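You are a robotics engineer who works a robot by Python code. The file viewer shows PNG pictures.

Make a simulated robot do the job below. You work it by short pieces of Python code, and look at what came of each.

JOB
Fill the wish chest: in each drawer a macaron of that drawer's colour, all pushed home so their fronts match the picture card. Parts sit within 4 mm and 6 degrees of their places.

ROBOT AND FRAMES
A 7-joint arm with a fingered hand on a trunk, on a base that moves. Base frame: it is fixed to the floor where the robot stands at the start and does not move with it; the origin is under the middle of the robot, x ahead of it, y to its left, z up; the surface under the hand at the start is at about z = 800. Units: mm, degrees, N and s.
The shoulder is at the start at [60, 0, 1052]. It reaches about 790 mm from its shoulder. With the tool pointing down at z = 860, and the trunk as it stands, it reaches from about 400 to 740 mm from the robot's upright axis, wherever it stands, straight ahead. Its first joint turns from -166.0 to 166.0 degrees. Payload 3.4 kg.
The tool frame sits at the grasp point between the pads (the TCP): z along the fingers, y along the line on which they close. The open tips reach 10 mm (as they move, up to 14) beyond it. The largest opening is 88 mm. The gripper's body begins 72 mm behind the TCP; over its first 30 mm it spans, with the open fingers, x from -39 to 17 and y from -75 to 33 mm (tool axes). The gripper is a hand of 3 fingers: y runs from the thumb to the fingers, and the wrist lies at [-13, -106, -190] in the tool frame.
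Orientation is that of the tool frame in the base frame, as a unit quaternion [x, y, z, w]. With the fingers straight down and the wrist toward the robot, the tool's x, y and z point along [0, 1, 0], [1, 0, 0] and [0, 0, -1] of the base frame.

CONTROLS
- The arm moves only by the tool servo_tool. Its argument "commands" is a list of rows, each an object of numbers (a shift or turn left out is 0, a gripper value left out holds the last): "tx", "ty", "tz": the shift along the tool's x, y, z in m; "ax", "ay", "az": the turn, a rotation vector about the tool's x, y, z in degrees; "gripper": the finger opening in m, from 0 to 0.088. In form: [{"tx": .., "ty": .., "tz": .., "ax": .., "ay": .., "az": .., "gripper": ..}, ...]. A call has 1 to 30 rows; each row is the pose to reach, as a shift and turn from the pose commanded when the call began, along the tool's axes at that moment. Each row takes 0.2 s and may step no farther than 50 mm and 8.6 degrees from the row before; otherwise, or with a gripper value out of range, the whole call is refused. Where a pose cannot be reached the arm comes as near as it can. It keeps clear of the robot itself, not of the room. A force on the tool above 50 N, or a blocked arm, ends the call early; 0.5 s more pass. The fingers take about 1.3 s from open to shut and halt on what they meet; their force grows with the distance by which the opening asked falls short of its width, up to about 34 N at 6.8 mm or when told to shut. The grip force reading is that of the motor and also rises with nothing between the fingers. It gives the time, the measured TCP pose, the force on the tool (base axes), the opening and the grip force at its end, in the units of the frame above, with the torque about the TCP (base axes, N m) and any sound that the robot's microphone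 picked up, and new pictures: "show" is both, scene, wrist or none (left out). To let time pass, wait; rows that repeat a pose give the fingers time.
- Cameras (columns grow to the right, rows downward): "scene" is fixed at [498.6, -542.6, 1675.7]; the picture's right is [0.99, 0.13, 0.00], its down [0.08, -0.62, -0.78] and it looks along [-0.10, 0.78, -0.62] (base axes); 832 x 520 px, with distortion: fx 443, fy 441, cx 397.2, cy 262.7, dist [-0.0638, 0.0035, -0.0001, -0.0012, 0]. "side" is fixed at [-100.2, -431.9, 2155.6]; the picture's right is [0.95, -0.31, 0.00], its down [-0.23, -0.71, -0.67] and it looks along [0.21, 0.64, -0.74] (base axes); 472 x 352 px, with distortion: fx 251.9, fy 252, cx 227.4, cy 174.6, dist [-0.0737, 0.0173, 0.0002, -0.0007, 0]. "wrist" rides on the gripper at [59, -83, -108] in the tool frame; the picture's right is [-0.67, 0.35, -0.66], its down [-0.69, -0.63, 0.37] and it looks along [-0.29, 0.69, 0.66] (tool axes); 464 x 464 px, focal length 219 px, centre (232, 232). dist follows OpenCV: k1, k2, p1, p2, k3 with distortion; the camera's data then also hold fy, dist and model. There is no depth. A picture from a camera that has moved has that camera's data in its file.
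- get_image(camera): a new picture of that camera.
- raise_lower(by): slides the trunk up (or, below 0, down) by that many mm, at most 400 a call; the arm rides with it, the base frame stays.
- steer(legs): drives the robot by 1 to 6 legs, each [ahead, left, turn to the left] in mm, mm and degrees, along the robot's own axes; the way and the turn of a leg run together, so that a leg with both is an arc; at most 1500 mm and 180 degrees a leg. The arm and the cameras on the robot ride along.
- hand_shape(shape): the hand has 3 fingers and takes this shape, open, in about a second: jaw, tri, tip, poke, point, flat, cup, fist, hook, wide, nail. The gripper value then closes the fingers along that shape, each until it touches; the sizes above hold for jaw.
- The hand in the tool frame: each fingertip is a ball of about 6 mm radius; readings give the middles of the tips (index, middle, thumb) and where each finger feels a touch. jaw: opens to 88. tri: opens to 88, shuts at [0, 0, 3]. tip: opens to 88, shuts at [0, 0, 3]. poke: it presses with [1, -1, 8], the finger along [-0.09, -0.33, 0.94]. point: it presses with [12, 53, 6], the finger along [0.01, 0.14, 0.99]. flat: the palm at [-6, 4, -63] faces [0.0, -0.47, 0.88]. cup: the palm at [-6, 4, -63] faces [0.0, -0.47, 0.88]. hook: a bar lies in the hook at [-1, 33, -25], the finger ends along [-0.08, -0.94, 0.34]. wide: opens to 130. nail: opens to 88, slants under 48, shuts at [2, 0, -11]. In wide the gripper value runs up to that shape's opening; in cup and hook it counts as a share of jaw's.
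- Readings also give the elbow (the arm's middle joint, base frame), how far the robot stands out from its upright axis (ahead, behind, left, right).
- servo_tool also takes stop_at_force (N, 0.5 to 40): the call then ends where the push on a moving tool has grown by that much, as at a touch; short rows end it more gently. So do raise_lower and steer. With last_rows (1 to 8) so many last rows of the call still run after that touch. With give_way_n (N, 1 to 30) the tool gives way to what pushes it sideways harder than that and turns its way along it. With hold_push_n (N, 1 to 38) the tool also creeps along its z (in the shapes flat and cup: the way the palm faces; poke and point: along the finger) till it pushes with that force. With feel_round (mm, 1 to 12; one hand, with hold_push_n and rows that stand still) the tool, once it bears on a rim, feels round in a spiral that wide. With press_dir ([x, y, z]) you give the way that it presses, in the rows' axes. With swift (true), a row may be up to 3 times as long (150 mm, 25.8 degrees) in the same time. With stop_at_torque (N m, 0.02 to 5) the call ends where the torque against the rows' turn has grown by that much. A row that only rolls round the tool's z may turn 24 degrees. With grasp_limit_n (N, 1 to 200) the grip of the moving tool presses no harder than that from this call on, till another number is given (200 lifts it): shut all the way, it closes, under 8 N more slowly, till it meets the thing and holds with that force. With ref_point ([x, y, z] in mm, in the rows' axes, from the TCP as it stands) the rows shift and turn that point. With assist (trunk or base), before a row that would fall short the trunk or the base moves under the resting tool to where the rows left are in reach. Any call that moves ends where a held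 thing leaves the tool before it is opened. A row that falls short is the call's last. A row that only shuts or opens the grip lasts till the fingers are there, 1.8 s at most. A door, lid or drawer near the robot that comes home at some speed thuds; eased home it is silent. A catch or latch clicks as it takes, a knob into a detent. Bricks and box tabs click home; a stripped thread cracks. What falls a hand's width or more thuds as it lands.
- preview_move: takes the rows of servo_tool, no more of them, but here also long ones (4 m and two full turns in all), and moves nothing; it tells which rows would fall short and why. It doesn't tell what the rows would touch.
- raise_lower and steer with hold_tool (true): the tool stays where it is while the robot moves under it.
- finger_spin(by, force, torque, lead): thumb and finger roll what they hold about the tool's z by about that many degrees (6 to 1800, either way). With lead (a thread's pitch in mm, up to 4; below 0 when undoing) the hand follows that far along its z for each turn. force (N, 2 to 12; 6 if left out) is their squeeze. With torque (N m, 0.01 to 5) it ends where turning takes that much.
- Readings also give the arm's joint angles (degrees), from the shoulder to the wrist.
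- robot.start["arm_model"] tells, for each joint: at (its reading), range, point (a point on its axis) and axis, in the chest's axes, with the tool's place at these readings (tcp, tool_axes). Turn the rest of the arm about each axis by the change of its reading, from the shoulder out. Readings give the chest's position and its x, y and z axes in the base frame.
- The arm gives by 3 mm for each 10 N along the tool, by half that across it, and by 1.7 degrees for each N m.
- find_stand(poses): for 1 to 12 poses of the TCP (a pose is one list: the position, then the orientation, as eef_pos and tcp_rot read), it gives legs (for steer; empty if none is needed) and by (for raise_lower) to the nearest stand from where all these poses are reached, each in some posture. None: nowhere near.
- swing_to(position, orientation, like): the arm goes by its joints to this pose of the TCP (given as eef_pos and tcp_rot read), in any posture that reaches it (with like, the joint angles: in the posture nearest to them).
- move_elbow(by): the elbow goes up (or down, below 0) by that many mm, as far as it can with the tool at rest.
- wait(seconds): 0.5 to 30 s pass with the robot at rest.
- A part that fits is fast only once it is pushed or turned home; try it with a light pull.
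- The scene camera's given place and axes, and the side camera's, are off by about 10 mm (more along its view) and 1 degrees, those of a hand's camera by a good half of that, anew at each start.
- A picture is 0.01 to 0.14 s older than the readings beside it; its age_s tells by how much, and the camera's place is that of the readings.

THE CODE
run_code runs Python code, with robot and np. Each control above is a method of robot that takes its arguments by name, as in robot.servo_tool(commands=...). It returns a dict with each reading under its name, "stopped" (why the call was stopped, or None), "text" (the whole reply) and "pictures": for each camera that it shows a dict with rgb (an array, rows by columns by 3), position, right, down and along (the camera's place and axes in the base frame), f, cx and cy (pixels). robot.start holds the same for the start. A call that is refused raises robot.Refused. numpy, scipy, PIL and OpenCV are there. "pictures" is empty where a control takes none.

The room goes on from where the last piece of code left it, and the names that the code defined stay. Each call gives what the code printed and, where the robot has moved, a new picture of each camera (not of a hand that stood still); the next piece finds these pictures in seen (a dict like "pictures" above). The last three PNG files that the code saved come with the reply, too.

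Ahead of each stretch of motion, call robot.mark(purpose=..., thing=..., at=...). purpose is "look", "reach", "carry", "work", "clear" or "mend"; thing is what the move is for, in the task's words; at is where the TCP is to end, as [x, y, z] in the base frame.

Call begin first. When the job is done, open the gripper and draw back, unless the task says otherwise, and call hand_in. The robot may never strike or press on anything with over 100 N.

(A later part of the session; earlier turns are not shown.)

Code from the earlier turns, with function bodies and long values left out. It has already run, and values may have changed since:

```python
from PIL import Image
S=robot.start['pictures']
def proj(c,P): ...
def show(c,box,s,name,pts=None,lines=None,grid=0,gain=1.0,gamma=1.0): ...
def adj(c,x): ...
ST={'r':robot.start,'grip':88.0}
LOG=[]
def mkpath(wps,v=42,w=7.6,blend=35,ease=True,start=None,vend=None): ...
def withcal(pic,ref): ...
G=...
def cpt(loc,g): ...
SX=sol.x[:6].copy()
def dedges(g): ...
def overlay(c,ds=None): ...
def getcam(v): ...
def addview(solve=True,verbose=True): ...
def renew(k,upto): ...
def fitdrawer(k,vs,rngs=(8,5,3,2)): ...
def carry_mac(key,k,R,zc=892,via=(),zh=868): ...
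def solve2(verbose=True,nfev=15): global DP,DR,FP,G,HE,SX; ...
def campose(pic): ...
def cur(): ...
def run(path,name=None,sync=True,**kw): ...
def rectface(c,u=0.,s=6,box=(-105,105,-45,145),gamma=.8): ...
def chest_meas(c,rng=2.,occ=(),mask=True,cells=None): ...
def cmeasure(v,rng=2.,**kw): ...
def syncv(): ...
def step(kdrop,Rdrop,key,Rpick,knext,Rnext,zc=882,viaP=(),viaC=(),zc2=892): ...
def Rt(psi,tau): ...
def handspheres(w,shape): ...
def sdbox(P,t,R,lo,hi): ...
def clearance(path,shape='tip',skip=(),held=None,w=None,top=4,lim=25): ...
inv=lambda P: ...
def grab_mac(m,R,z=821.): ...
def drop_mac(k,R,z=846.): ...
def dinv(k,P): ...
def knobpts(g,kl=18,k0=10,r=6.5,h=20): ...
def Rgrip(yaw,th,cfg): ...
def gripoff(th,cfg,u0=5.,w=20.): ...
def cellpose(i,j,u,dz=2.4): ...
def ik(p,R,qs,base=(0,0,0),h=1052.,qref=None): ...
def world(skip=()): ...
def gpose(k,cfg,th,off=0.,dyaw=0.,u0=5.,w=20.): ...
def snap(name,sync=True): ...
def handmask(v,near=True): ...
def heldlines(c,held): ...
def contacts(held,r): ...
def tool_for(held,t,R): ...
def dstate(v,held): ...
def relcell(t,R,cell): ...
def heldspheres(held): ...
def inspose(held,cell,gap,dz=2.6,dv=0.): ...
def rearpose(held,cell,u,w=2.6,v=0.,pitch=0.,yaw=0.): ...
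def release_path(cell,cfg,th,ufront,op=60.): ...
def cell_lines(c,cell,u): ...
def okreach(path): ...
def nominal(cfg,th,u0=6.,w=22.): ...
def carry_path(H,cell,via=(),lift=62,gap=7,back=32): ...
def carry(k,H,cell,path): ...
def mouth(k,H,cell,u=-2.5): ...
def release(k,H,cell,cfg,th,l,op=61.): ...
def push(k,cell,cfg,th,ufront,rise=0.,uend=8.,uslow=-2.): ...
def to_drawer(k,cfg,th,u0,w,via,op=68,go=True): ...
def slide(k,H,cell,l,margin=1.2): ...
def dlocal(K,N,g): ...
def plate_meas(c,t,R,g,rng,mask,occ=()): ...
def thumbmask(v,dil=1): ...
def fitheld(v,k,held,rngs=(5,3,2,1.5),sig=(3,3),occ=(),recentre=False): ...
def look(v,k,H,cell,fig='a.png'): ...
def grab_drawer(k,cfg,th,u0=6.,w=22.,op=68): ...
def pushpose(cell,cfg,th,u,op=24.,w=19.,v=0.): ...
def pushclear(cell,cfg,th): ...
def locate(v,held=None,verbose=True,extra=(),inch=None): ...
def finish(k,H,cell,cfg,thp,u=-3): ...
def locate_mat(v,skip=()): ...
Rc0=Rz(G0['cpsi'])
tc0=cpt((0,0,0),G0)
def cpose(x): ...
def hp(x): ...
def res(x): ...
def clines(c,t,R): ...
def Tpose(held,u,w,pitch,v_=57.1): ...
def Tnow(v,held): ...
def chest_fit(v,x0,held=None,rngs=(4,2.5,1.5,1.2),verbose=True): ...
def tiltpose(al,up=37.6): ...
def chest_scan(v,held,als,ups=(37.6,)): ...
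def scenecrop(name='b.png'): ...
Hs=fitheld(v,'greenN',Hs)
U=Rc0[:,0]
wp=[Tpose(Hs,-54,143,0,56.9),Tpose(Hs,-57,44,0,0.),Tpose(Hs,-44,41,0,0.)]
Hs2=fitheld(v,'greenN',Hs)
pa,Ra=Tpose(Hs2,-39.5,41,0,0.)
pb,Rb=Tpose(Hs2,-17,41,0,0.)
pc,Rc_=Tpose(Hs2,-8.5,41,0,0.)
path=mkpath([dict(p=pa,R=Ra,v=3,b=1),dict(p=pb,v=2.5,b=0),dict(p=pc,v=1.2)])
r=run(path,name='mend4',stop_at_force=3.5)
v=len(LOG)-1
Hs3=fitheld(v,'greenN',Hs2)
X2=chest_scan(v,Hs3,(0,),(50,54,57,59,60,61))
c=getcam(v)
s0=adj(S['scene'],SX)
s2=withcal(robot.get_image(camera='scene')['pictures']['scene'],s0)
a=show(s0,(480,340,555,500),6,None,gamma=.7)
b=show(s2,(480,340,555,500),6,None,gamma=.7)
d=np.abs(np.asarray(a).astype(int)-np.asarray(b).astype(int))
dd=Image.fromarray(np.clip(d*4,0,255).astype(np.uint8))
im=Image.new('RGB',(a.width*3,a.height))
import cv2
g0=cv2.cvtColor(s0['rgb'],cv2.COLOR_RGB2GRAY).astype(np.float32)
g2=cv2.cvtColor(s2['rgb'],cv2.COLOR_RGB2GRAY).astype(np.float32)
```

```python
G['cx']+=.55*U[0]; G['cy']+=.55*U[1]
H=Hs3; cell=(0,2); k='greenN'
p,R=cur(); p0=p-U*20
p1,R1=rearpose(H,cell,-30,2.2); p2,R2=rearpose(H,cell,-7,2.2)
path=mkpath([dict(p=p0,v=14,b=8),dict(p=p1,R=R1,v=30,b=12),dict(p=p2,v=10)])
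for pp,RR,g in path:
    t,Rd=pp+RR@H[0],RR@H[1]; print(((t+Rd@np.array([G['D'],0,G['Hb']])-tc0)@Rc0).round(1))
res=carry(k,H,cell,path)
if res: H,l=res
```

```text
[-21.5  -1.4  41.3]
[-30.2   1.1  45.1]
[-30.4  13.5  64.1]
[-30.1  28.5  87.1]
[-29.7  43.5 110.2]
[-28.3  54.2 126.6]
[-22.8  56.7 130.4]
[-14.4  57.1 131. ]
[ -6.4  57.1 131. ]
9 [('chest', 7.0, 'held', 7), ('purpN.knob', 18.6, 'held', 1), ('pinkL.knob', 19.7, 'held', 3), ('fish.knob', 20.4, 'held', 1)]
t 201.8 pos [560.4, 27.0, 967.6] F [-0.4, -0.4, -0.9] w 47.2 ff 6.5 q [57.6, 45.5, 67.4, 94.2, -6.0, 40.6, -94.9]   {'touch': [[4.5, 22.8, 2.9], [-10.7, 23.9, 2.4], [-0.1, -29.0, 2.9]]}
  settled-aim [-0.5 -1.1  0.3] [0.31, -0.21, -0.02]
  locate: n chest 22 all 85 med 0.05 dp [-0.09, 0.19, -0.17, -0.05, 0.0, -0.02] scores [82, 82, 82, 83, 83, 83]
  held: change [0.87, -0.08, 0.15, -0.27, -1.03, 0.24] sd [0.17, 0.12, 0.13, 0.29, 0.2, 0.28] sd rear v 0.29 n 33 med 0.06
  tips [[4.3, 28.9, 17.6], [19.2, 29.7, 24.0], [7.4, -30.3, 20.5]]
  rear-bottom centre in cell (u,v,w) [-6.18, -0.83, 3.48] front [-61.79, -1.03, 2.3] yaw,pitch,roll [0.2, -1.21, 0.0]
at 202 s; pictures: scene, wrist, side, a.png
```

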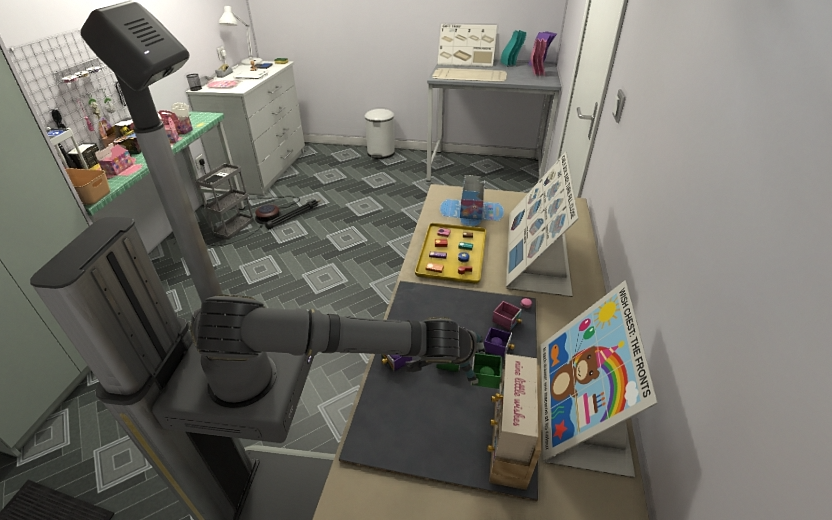

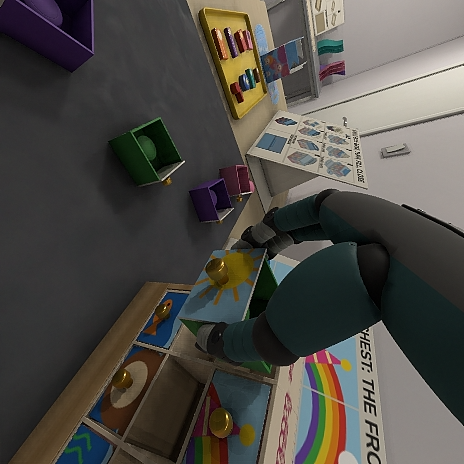

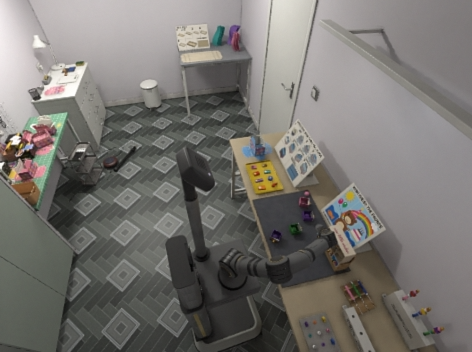

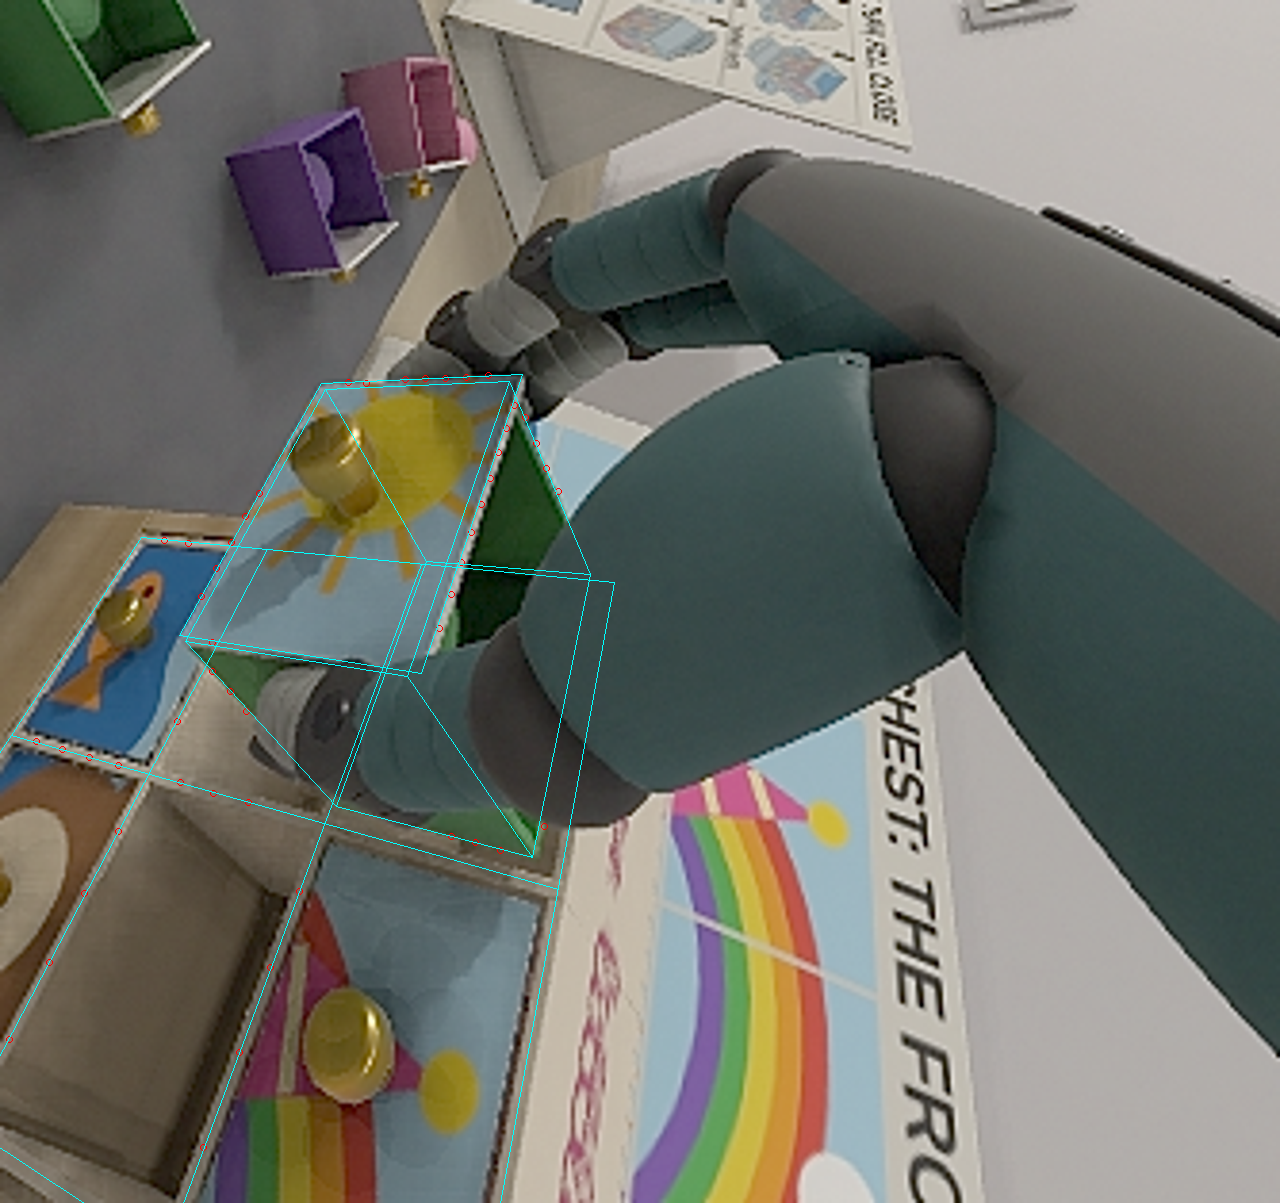

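```python
v=len(LOG)-1; c=getcam(v)
a=show(c,(205,335,295,395),10,None,gamma=.55,lines=heldlines(c,H)+overlay(c,[])); b=show(c,(205,335,295,395),10,None,gamma=.55)
im=Image.new('RGB',(a.width,a.height*2)); im.paste(a,(0,0)); im.paste(b,(0,a.height)); im.save('a.png')
t,R=dstate(v,H)
P=t+R@np.array([G['D'],-G['Wb']/2,G['Hb']]); print(proj(c,[P,P+[0,0,1],P+Rc0[:,0],P+Rc0[:,1]]).round(2).tolist())
s2=withcal(robot.get_image(camera='scene')['pictures']['scene'],adj(S['scene'],SX))
L=[proj(s2,t+np.array([a_,b_],float)@R.T) for a_,b_ in dedges(G)]
a=show(s2,(462,345,522,395),12,None,gamma=.7,lines=L+overlay(s2,[])); b=show(s2,(462,345,522,395),12,None,gamma=.7)
im=Image.new('RGB',(a.width,a.height*2)); im.paste(a,(0,0)); im.paste(b,(0,a.height)); im.save('b.png')
```

```text
[[268.51, 373.26], [270.08, 373.68], [268.95, 373.94], [268.88, 371.48]]
at 202 s; pictures: a.png, b.png
```

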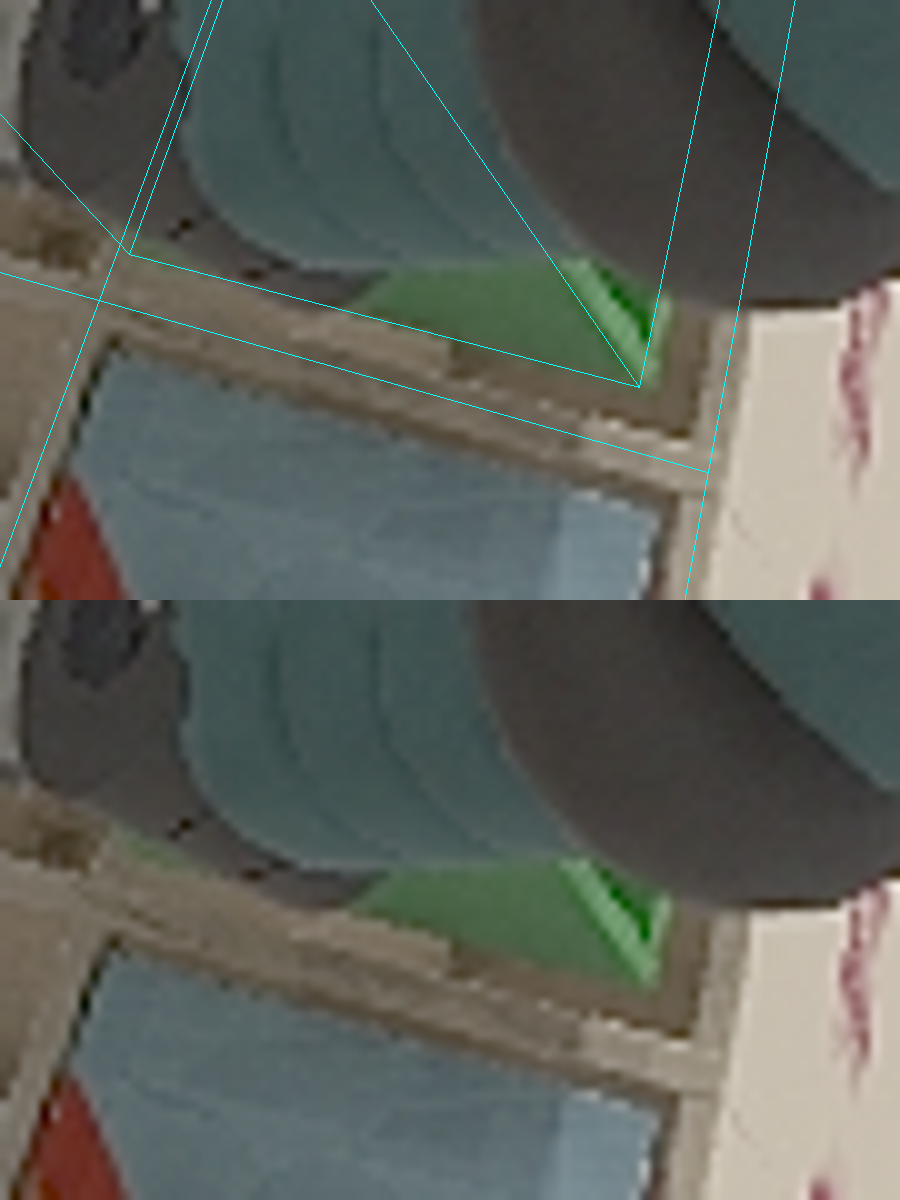

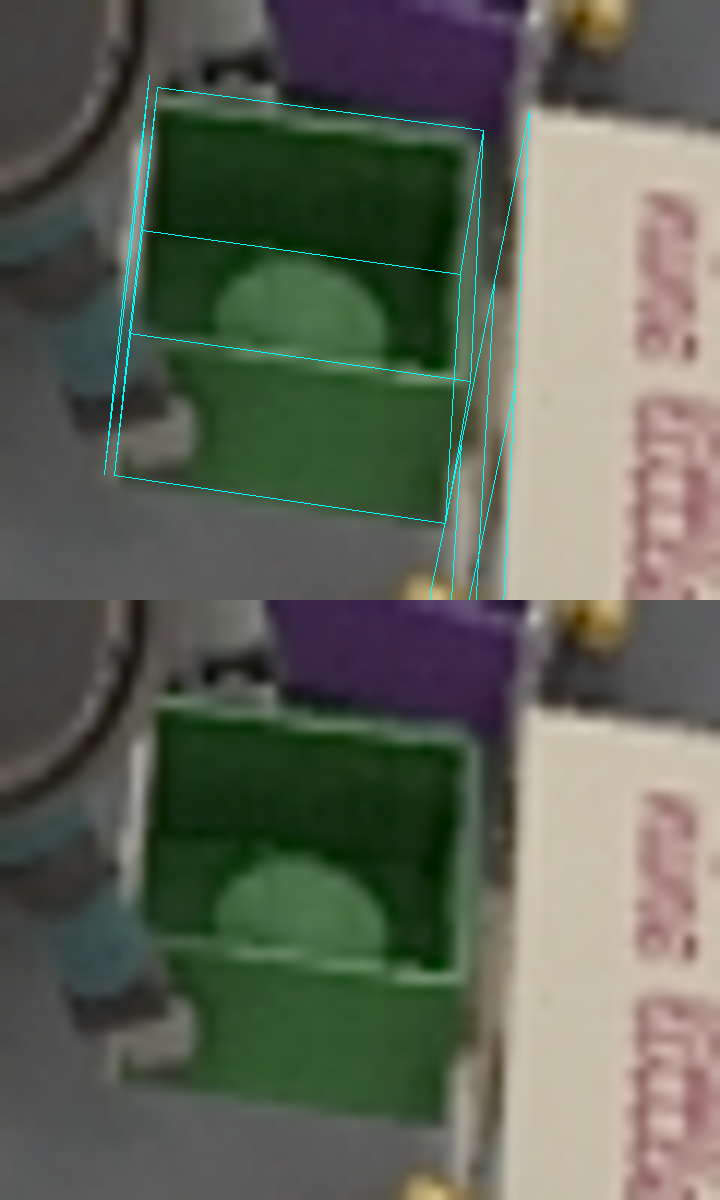

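```python
def mouth2(k,H,cell,u=-2.,w=2.0,v_=0.,name='mouth_'):
    p2,R2=rearpose(H,cell,u,w,v_,0); r=run(mkpath([dict(p=p2,R=R2,v=5)]),name=name+k,stop_at_force=2)
    H,l=look(len(LOG)-1,k,H,cell,fig=None); corner(len(LOG)-1,H); return H,l
def corner(v,H,name='a.png'):
    c=getcam(v); t,R=dstate(v,H); sg=-1 if H[1][1,1]>0 else 1
    q=proj(c,[t+R@np.array([G['D'],sg*G['Wb']/2,z]) for z in (0,G['Hb'])]); m=q.mean(0); box=(m[0]-48,m[1]-32,m[0]+48,m[1]+32)
    a=show(c,box,10,None,gamma=.55,lines=heldlines(c,H)+overlay(c,[])); b=show(c,box,10,None,gamma=.55)
    im=Image.new('RGB',(a.width,a.height*2)); im.paste(a,(0,0)); im.paste(b,(0,a.height)); im.save(name)
H,l=mouth2(k,H,cell)
```

```text
t 202.9 pos [566.6, 27.3, 967.0] F [-0.3, 0.0, 0.0] w 47.2 ff 7.4 q [55.2, 46.0, 66.0, 91.5, -6.5, 42.3, -93.8]   {'touch': [[5.5, 22.3, 3.3], [-9.8, 22.7, 2.9], [0.1, -29.2, 2.9]]}
  settled-aim [0.3 1.2 0.3] [-0.25, -0.11, 0.11]
  locate: n chest 22 all 86 med 0.06 dp [0.54, -0.24, 0.36, -0.06, -0.04, 0.08] scores [83, 83, 83, 83, 82, 83]
  held: change [-0.02, -0.11, 0.04, 0.19, -0.12, 0.21] sd [0.18, 0.18, 0.14, 0.32, 0.23, 0.34] sd rear v 0.26 n 33 med 0.1
  tips [[4.4, 29.1, 17.5], [19.3, 29.8, 23.8], [7.3, -30.2, 20.6]]
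  rear-bottom centre in cell (u,v,w) [-1.15, 1.25, 2.92] front [-56.77, 0.86, 2.63] yaw,pitch,roll [0.4, -0.29, -0.1]
at 203 s; pictures: scene, wrist, side, a.png
```

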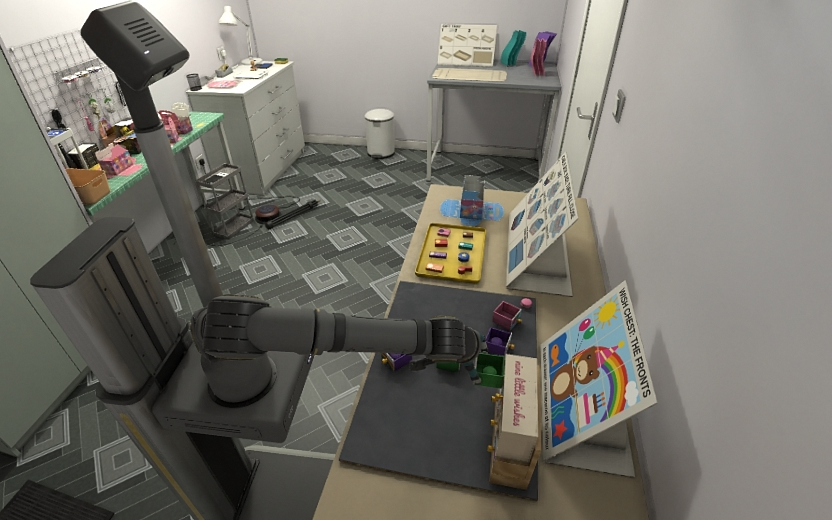

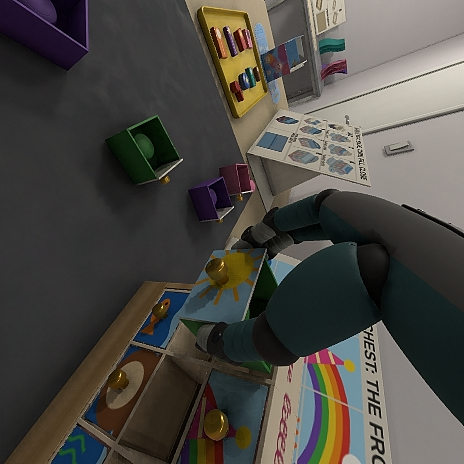

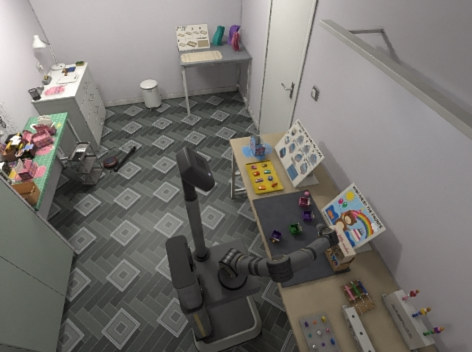

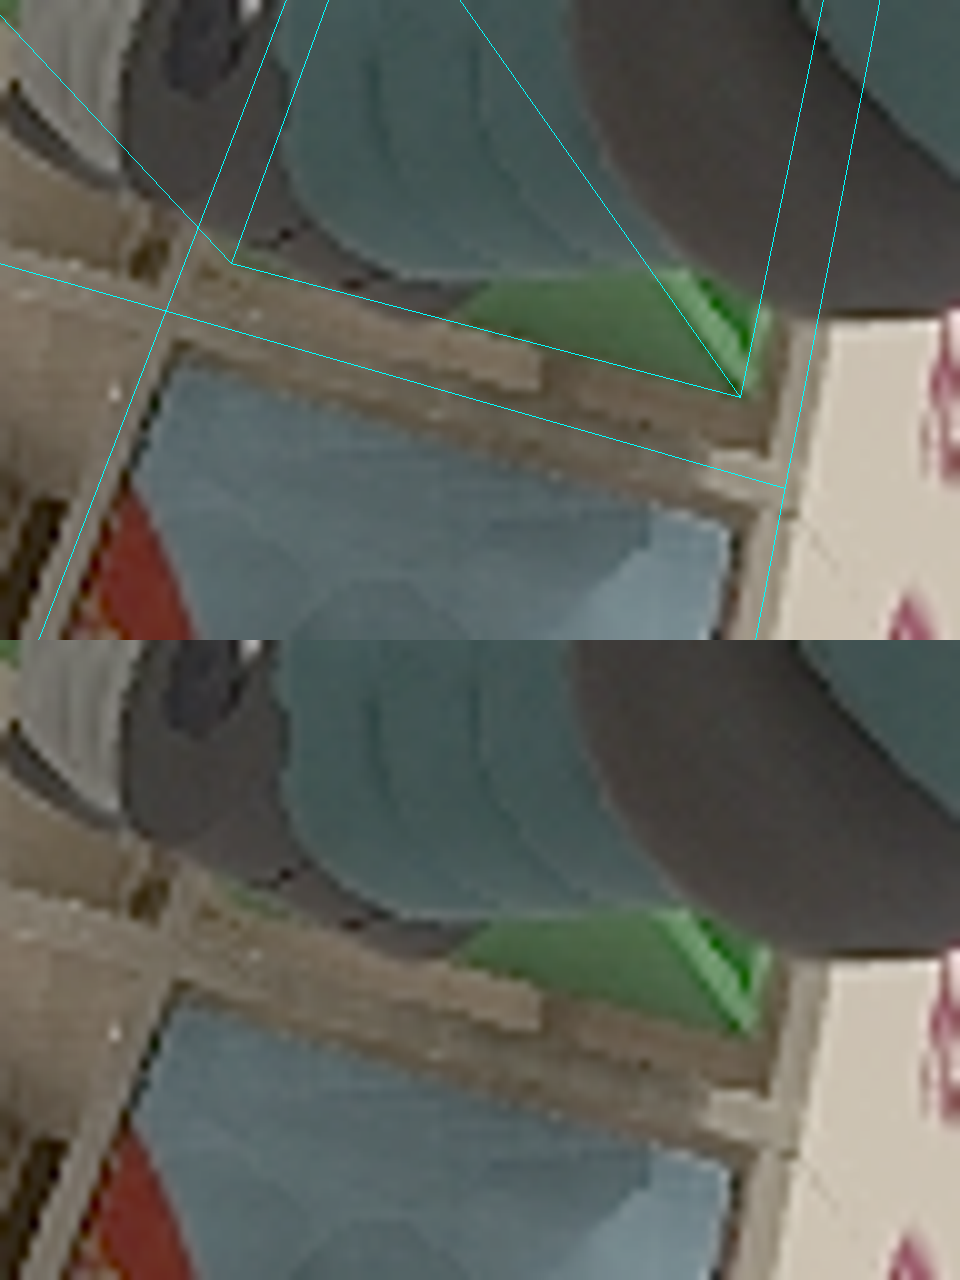

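```python
def enter(k,H,cell,l,u=4.,w=2.1,v_=0.1,F=1.8):
    pa,Ra=rearpose(H,cell,min(l[0],-1.2),w,v_); pb,Rb=rearpose(H,cell,u,w,v_)
    path=mkpath([dict(p=pa,R=Ra,v=2.)])+mkpath([dict(p=pb,R=Rb,v=1.8)],start=(pa,Ra))
    r=run(path,name='ent_'+k,stop_at_force=F); v=len(LOG)-1
    H2,l=look(v,k,H,cell,fig=None); corner(v,H2); return r,H2,l
r,H2,l=enter(k,H,cell,l)
scenecrop('b.png')
```

```text
t 204.4 pos [571.0, 25.8, 966.6] F [-0.6, -0.2, -0.2] w 47.2 ff 7.2 q [54.0, 46.8, 65.1, 89.8, -6.7, 43.0, -93.4]   {'touch': [[5.0, 22.5, 2.9], [-9.8, 23.2, 2.5], [0.4, -29.6, 3.0]]}
  settled-aim [ 1.1  1.7 -0.2] [0.23, 0.03, 0.06]
  locate: n chest 23 all 86 med 0.07 dp [-1.5, -1.76, -0.05, -0.07, 0.02, -0.01] scores [80, 81, 82, 81, 81, 81]
  held: change [-0.14, 0.08, 0.12, -0.48, -0.03, -0.92] sd [0.19, 0.12, 0.12, 0.22, 0.15, 0.26] sd rear v 0.28 n 30 med 0.06
  tips [[4.1, 28.9, 17.6], [19.0, 29.8, 24.0], [7.9, -30.3, 20.2]]
  rear-bottom centre in cell (u,v,w) [3.41, -0.69, 1.92] front [-52.21, 0.16, 1.95] yaw,pitch,roll [-0.87, 0.03, -0.33]
at 204 s; pictures: scene, wrist, side, a.png, b.png
```

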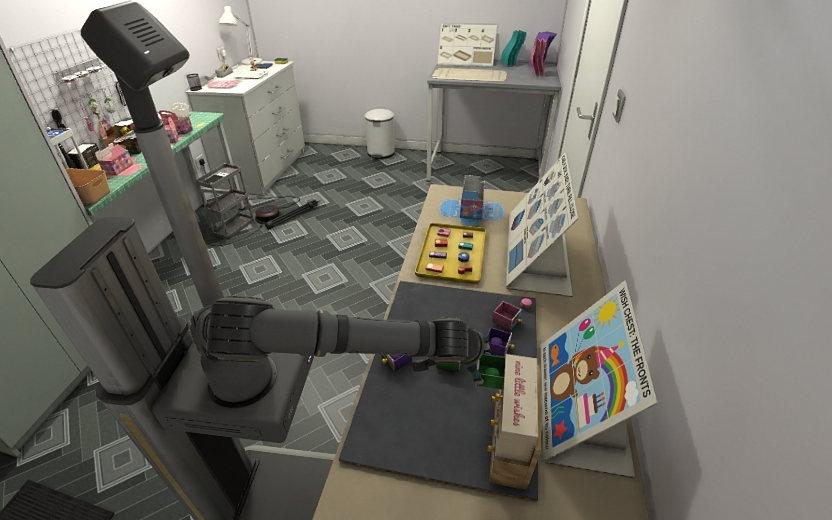

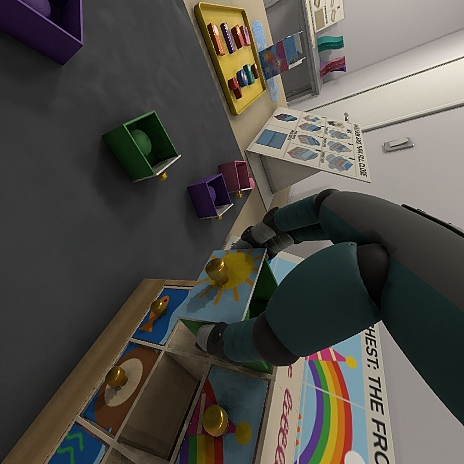

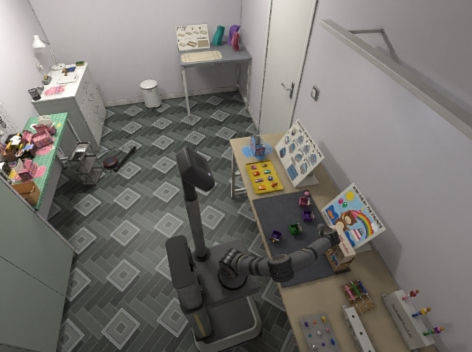

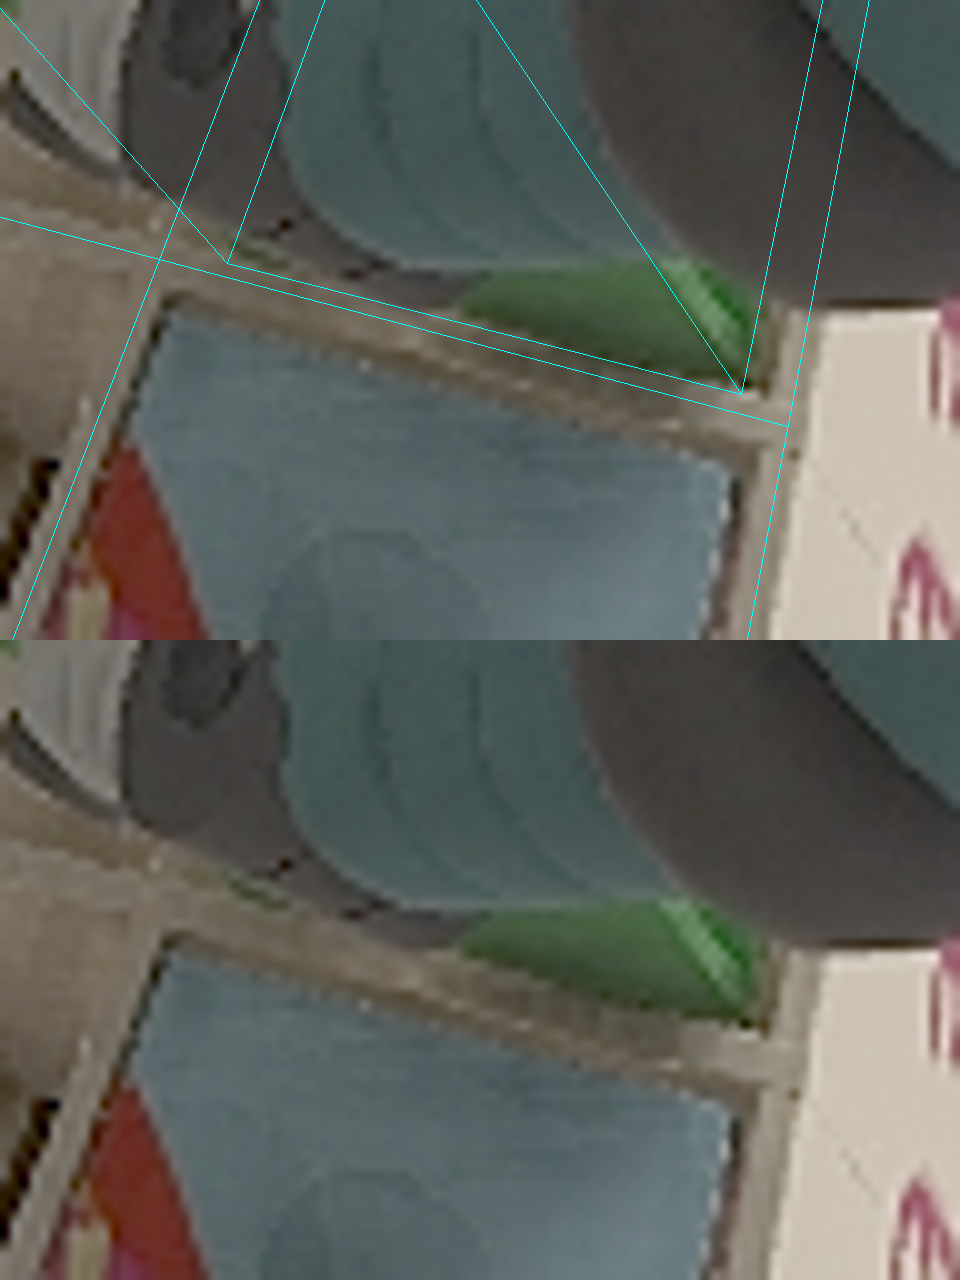

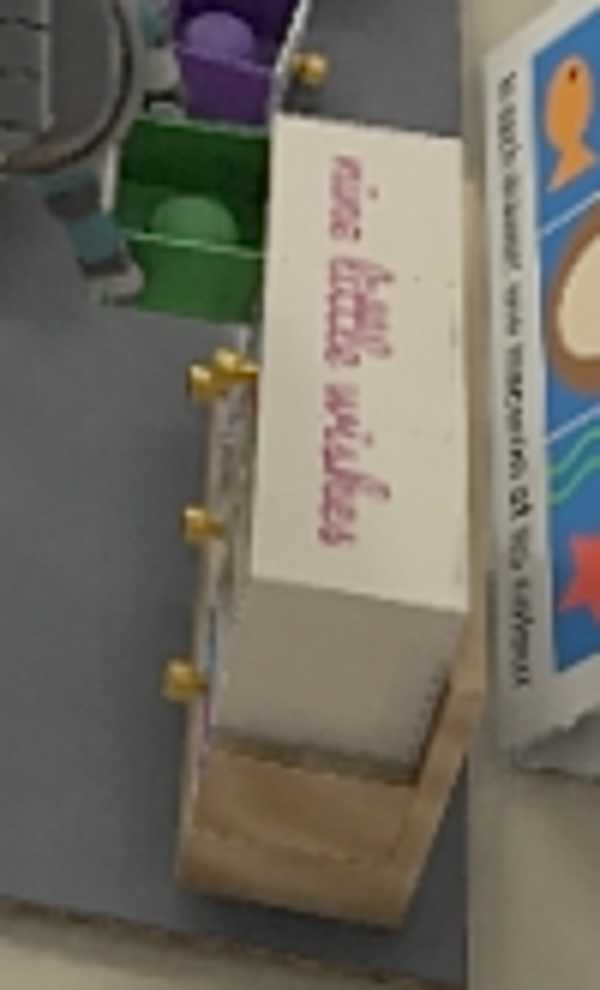

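```python
l=relcell(*dstate(len(LOG)-1,H),cell)
def slide2(k,H,cell,l,margin=1.2,w=1.8,v_=None,F=2.5):
    depth=min(G['D']-(contacts(H,ST['r'])[:,0].max()+6+margin),35)
    pb,Rb=rearpose(H,cell,depth,w,0.3*l[1]-.1 if v_ is None else v_)
    path=mkpath([dict(p=pb,R=Rb,v=5)]); print('  depth',round(depth,1),clearance(path,'jaw',w=49))
    r=run(path,name='in_'+k,stop_at_force=F); v=len(LOG)-1
    locate(v,H); syncv(); l=relcell(*dstate(v,H),cell); c=getcam(v); show(c,(100,160,360,420),4,'b.png',gamma=.6,lines=heldlines(c,H)+overlay(c,[])); return r,l
r,l=slide2(k,H,cell,l)
```

```text
rear-bottom centre in cell (u,v,w) [3.55, 0.13, 1.77] front [-52.08, 0.09, 1.83] yaw,pitch,roll [0.04, 0.06, 0.15]
  depth 29.1 [('chest', 3.4, 'middle', 5), ('pinkL.knob', 13.0, 'thumb', 5)]
t 206.1 pos [597.6, 24.7, 965.4] F [0.3, 0.0, -0.5] w 46.4 ff 6.8 q [48.0, 50.6, 61.9, 80.9, -8.4, 46.2, -93.0]   {'touch': [[5.6, 22.4, 2.5], [-9.4, 22.8, 3.7], [1.3, -29.3, 2.0]]}
  settled-aim [ 1.6  1.1 -0.4] [0.26, 0.17, 0.08]
  locate: n chest 31 all 81 med 0.06 dp [-0.3, -0.66, -0.31, -0.09, -0.01, -0.02] scores [78, 78, 78, 78, 78, 78]
  rear-bottom centre in cell (u,v,w) [30.26, 0.66, 0.99] front [-25.36, 0.59, 1.15] yaw,pitch,roll [0.07, 0.17, 0.15]
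at 206 s; pictures: scene, wrist, side, b.png
```

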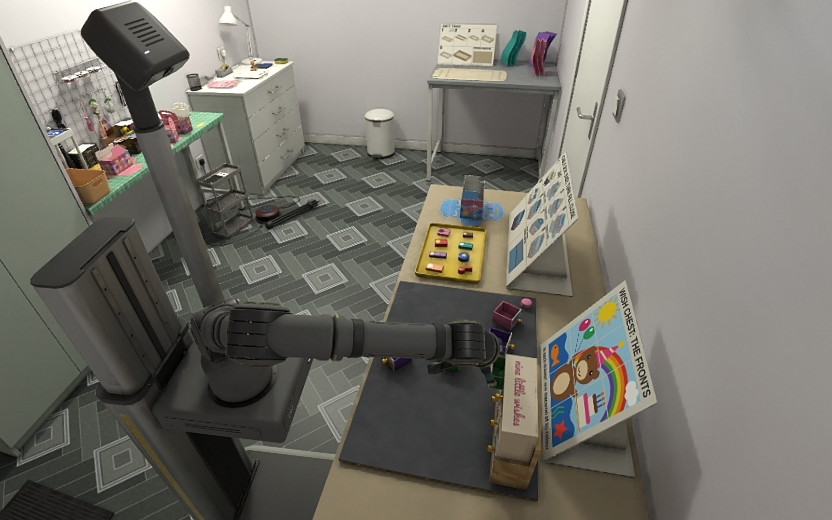

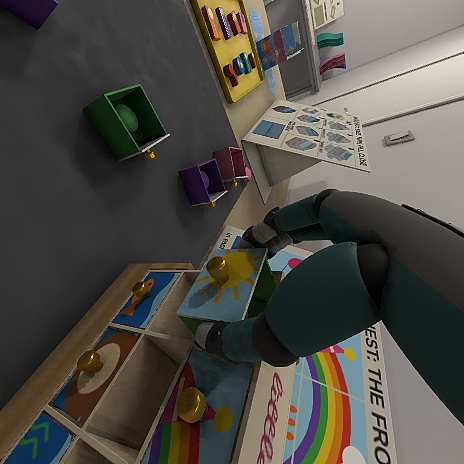

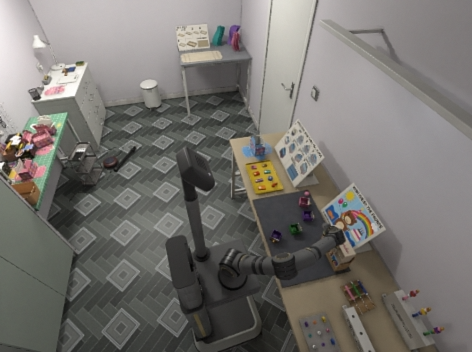

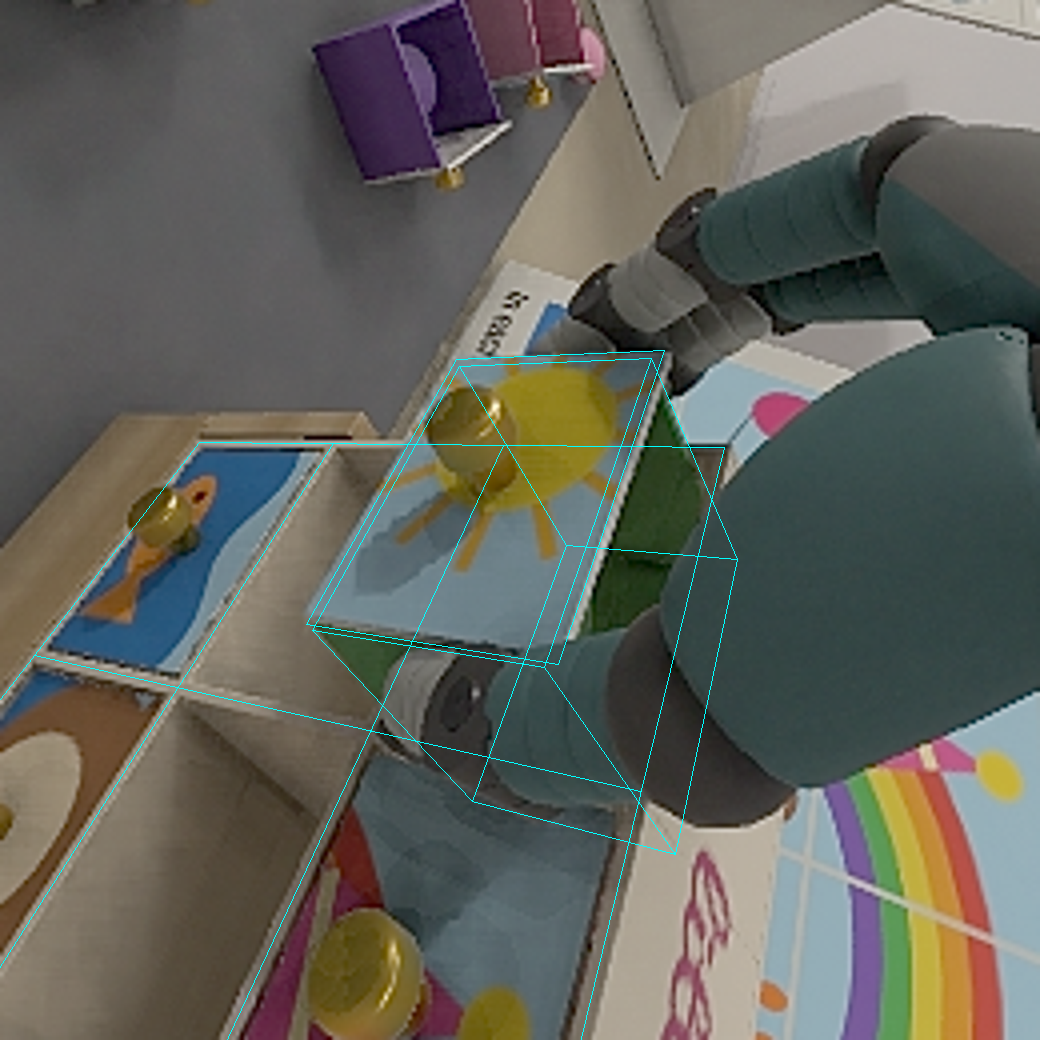

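```python
for th in (22,28,32,36): pushclear(cell,'A',th)
r=release(k,H,cell,'A',32,l)
```

```text
(0, 2) A 22 {'chest:thumb': -1.0, 'chest:middle': -2.0, 'chest:index': 11.0, 'pinkL.knob:thumb': 14.0}
(0, 2) A 28 {'chest:thumb': -1.0, 'chest:middle': -2.0, 'chest:index': 10.0, 'pinkL.knob:thumb': 14.0}
(0, 2) A 32 {'chest:thumb': -1.0, 'chest:middle': -2.0, 'chest:index': 10.0, 'pinkL.knob:thumb': 13.0}
(0, 2) A 36 {'chest:thumb': -1.0, 'chest:middle': -2.0, 'chest:index': 9.0, 'pinkL.knob:thumb': 13.0}
  shift -3.6 [('chest', 3.8, 'middle', 0), ('pinkL.knob', 6.3, 'thumb', 0)]
t 210.0 pos [569.0, 21.4, 962.0] F [0.2, 0.7, -0.7] w 24.3 ff 0.2 q [60.7, 52.8, 71.4, 93.2, -8.6, 41.6, -109.7]   {}
  settled-aim [-1.7 -0.1  0. ] [-0.05, -0.15, -0.09]
  locate: n chest 29 all 81 med 0.07 dp [0.4, 0.06, 0.58, -0.05, -0.02, -0.09] scores [77, 77, 77, 77, 77, 77]
at 210 s; pictures: scene, wrist, side, a.png
```

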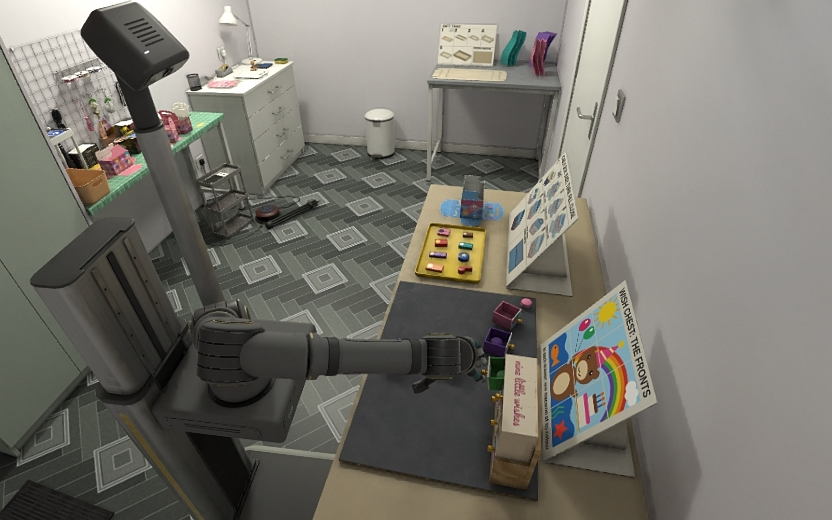

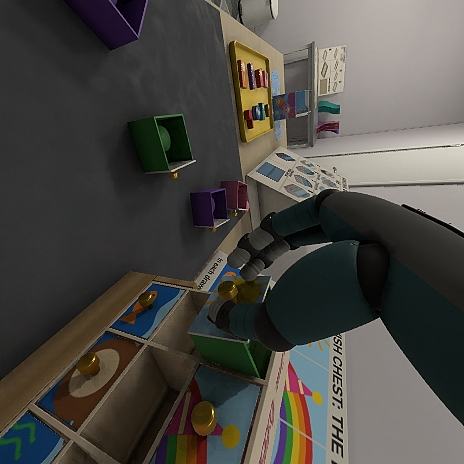

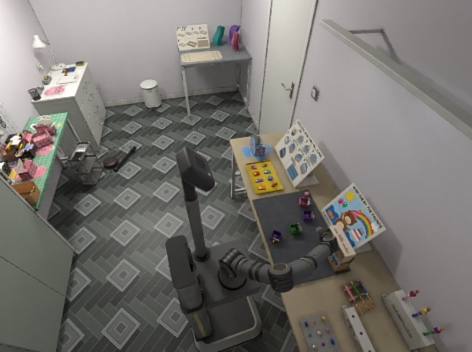

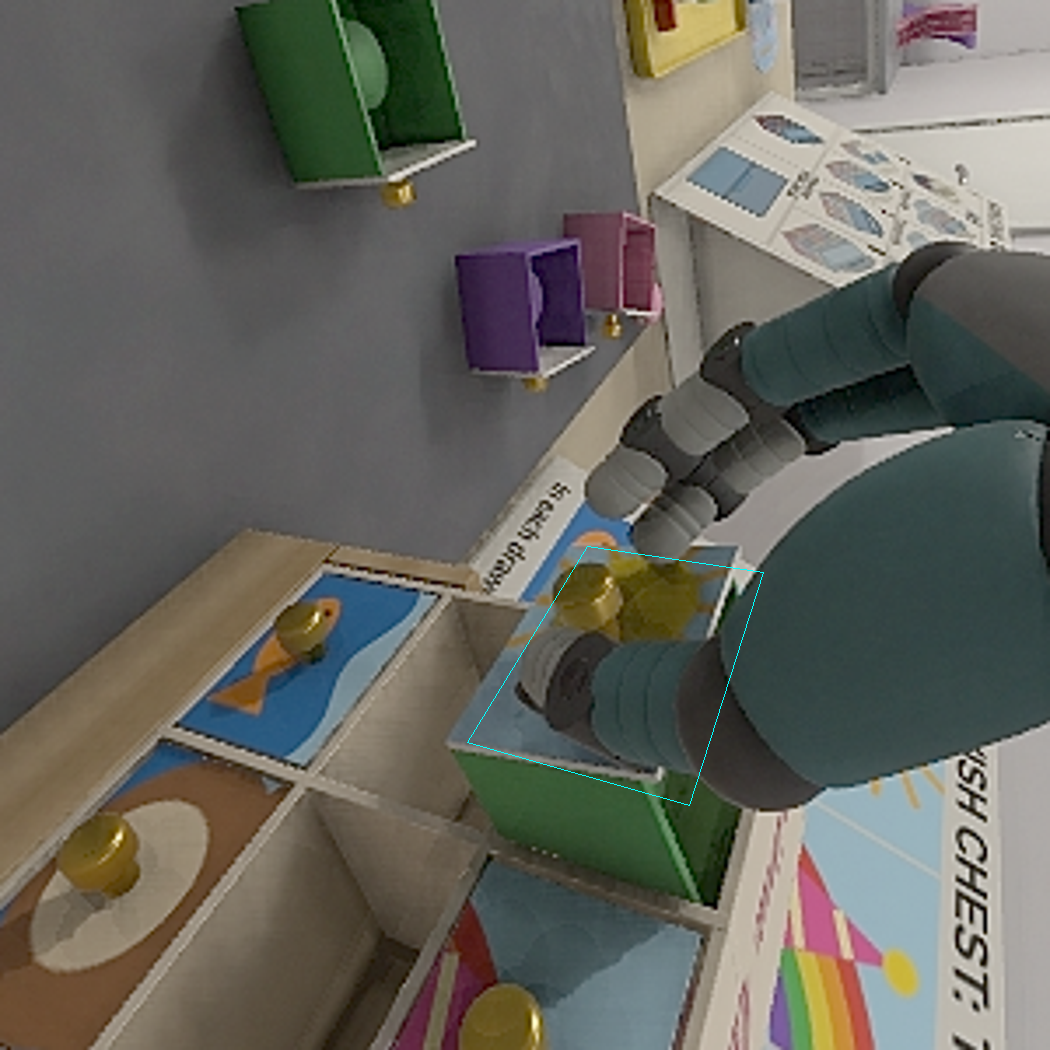

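```python
r,tp_=push(k,cell,'A',32,l[0]-G['D'],rise=3); print(r['stopped']); scenecrop('b.png')
```

```text
t 213.0 pos [604.1, 18.5, 966.0] F [-1.2, 0.7, -0.1] w 24.3 ff 0.2 q [52.8, 56.5, 67.8, 81.5, -10.1, 46.1, -109.5] STOP stopped in row 12: the force on the tool changed by as much as was asked; the commanded pose now lies on the row's line, as far along as the tool got {'touch': [None, [-12.3, 16.2, 9.5], None]}
  settled-aim [-6.3  1.1 -0.7] [-0.09, -0.21, -0.06]
  locate: n chest 39 all 87 med 0.06 dp [-0.45, -0.59, 0.31, -0.0, 0.01, -0.08] scores [81, 81, 81, 81, 81, 81]
  tips in cell [[-16.3, 15.5, 17.8], [-4.7, 18.2, 24.8], [-5.5, -19.7, 20.1]]
stopped in row 12: the force on the tool changed by as much as was asked; the commanded pose now lies on the row's line, as far along as the tool got
at 213 s; pictures: scene, wrist, side, a.png, b.png
```

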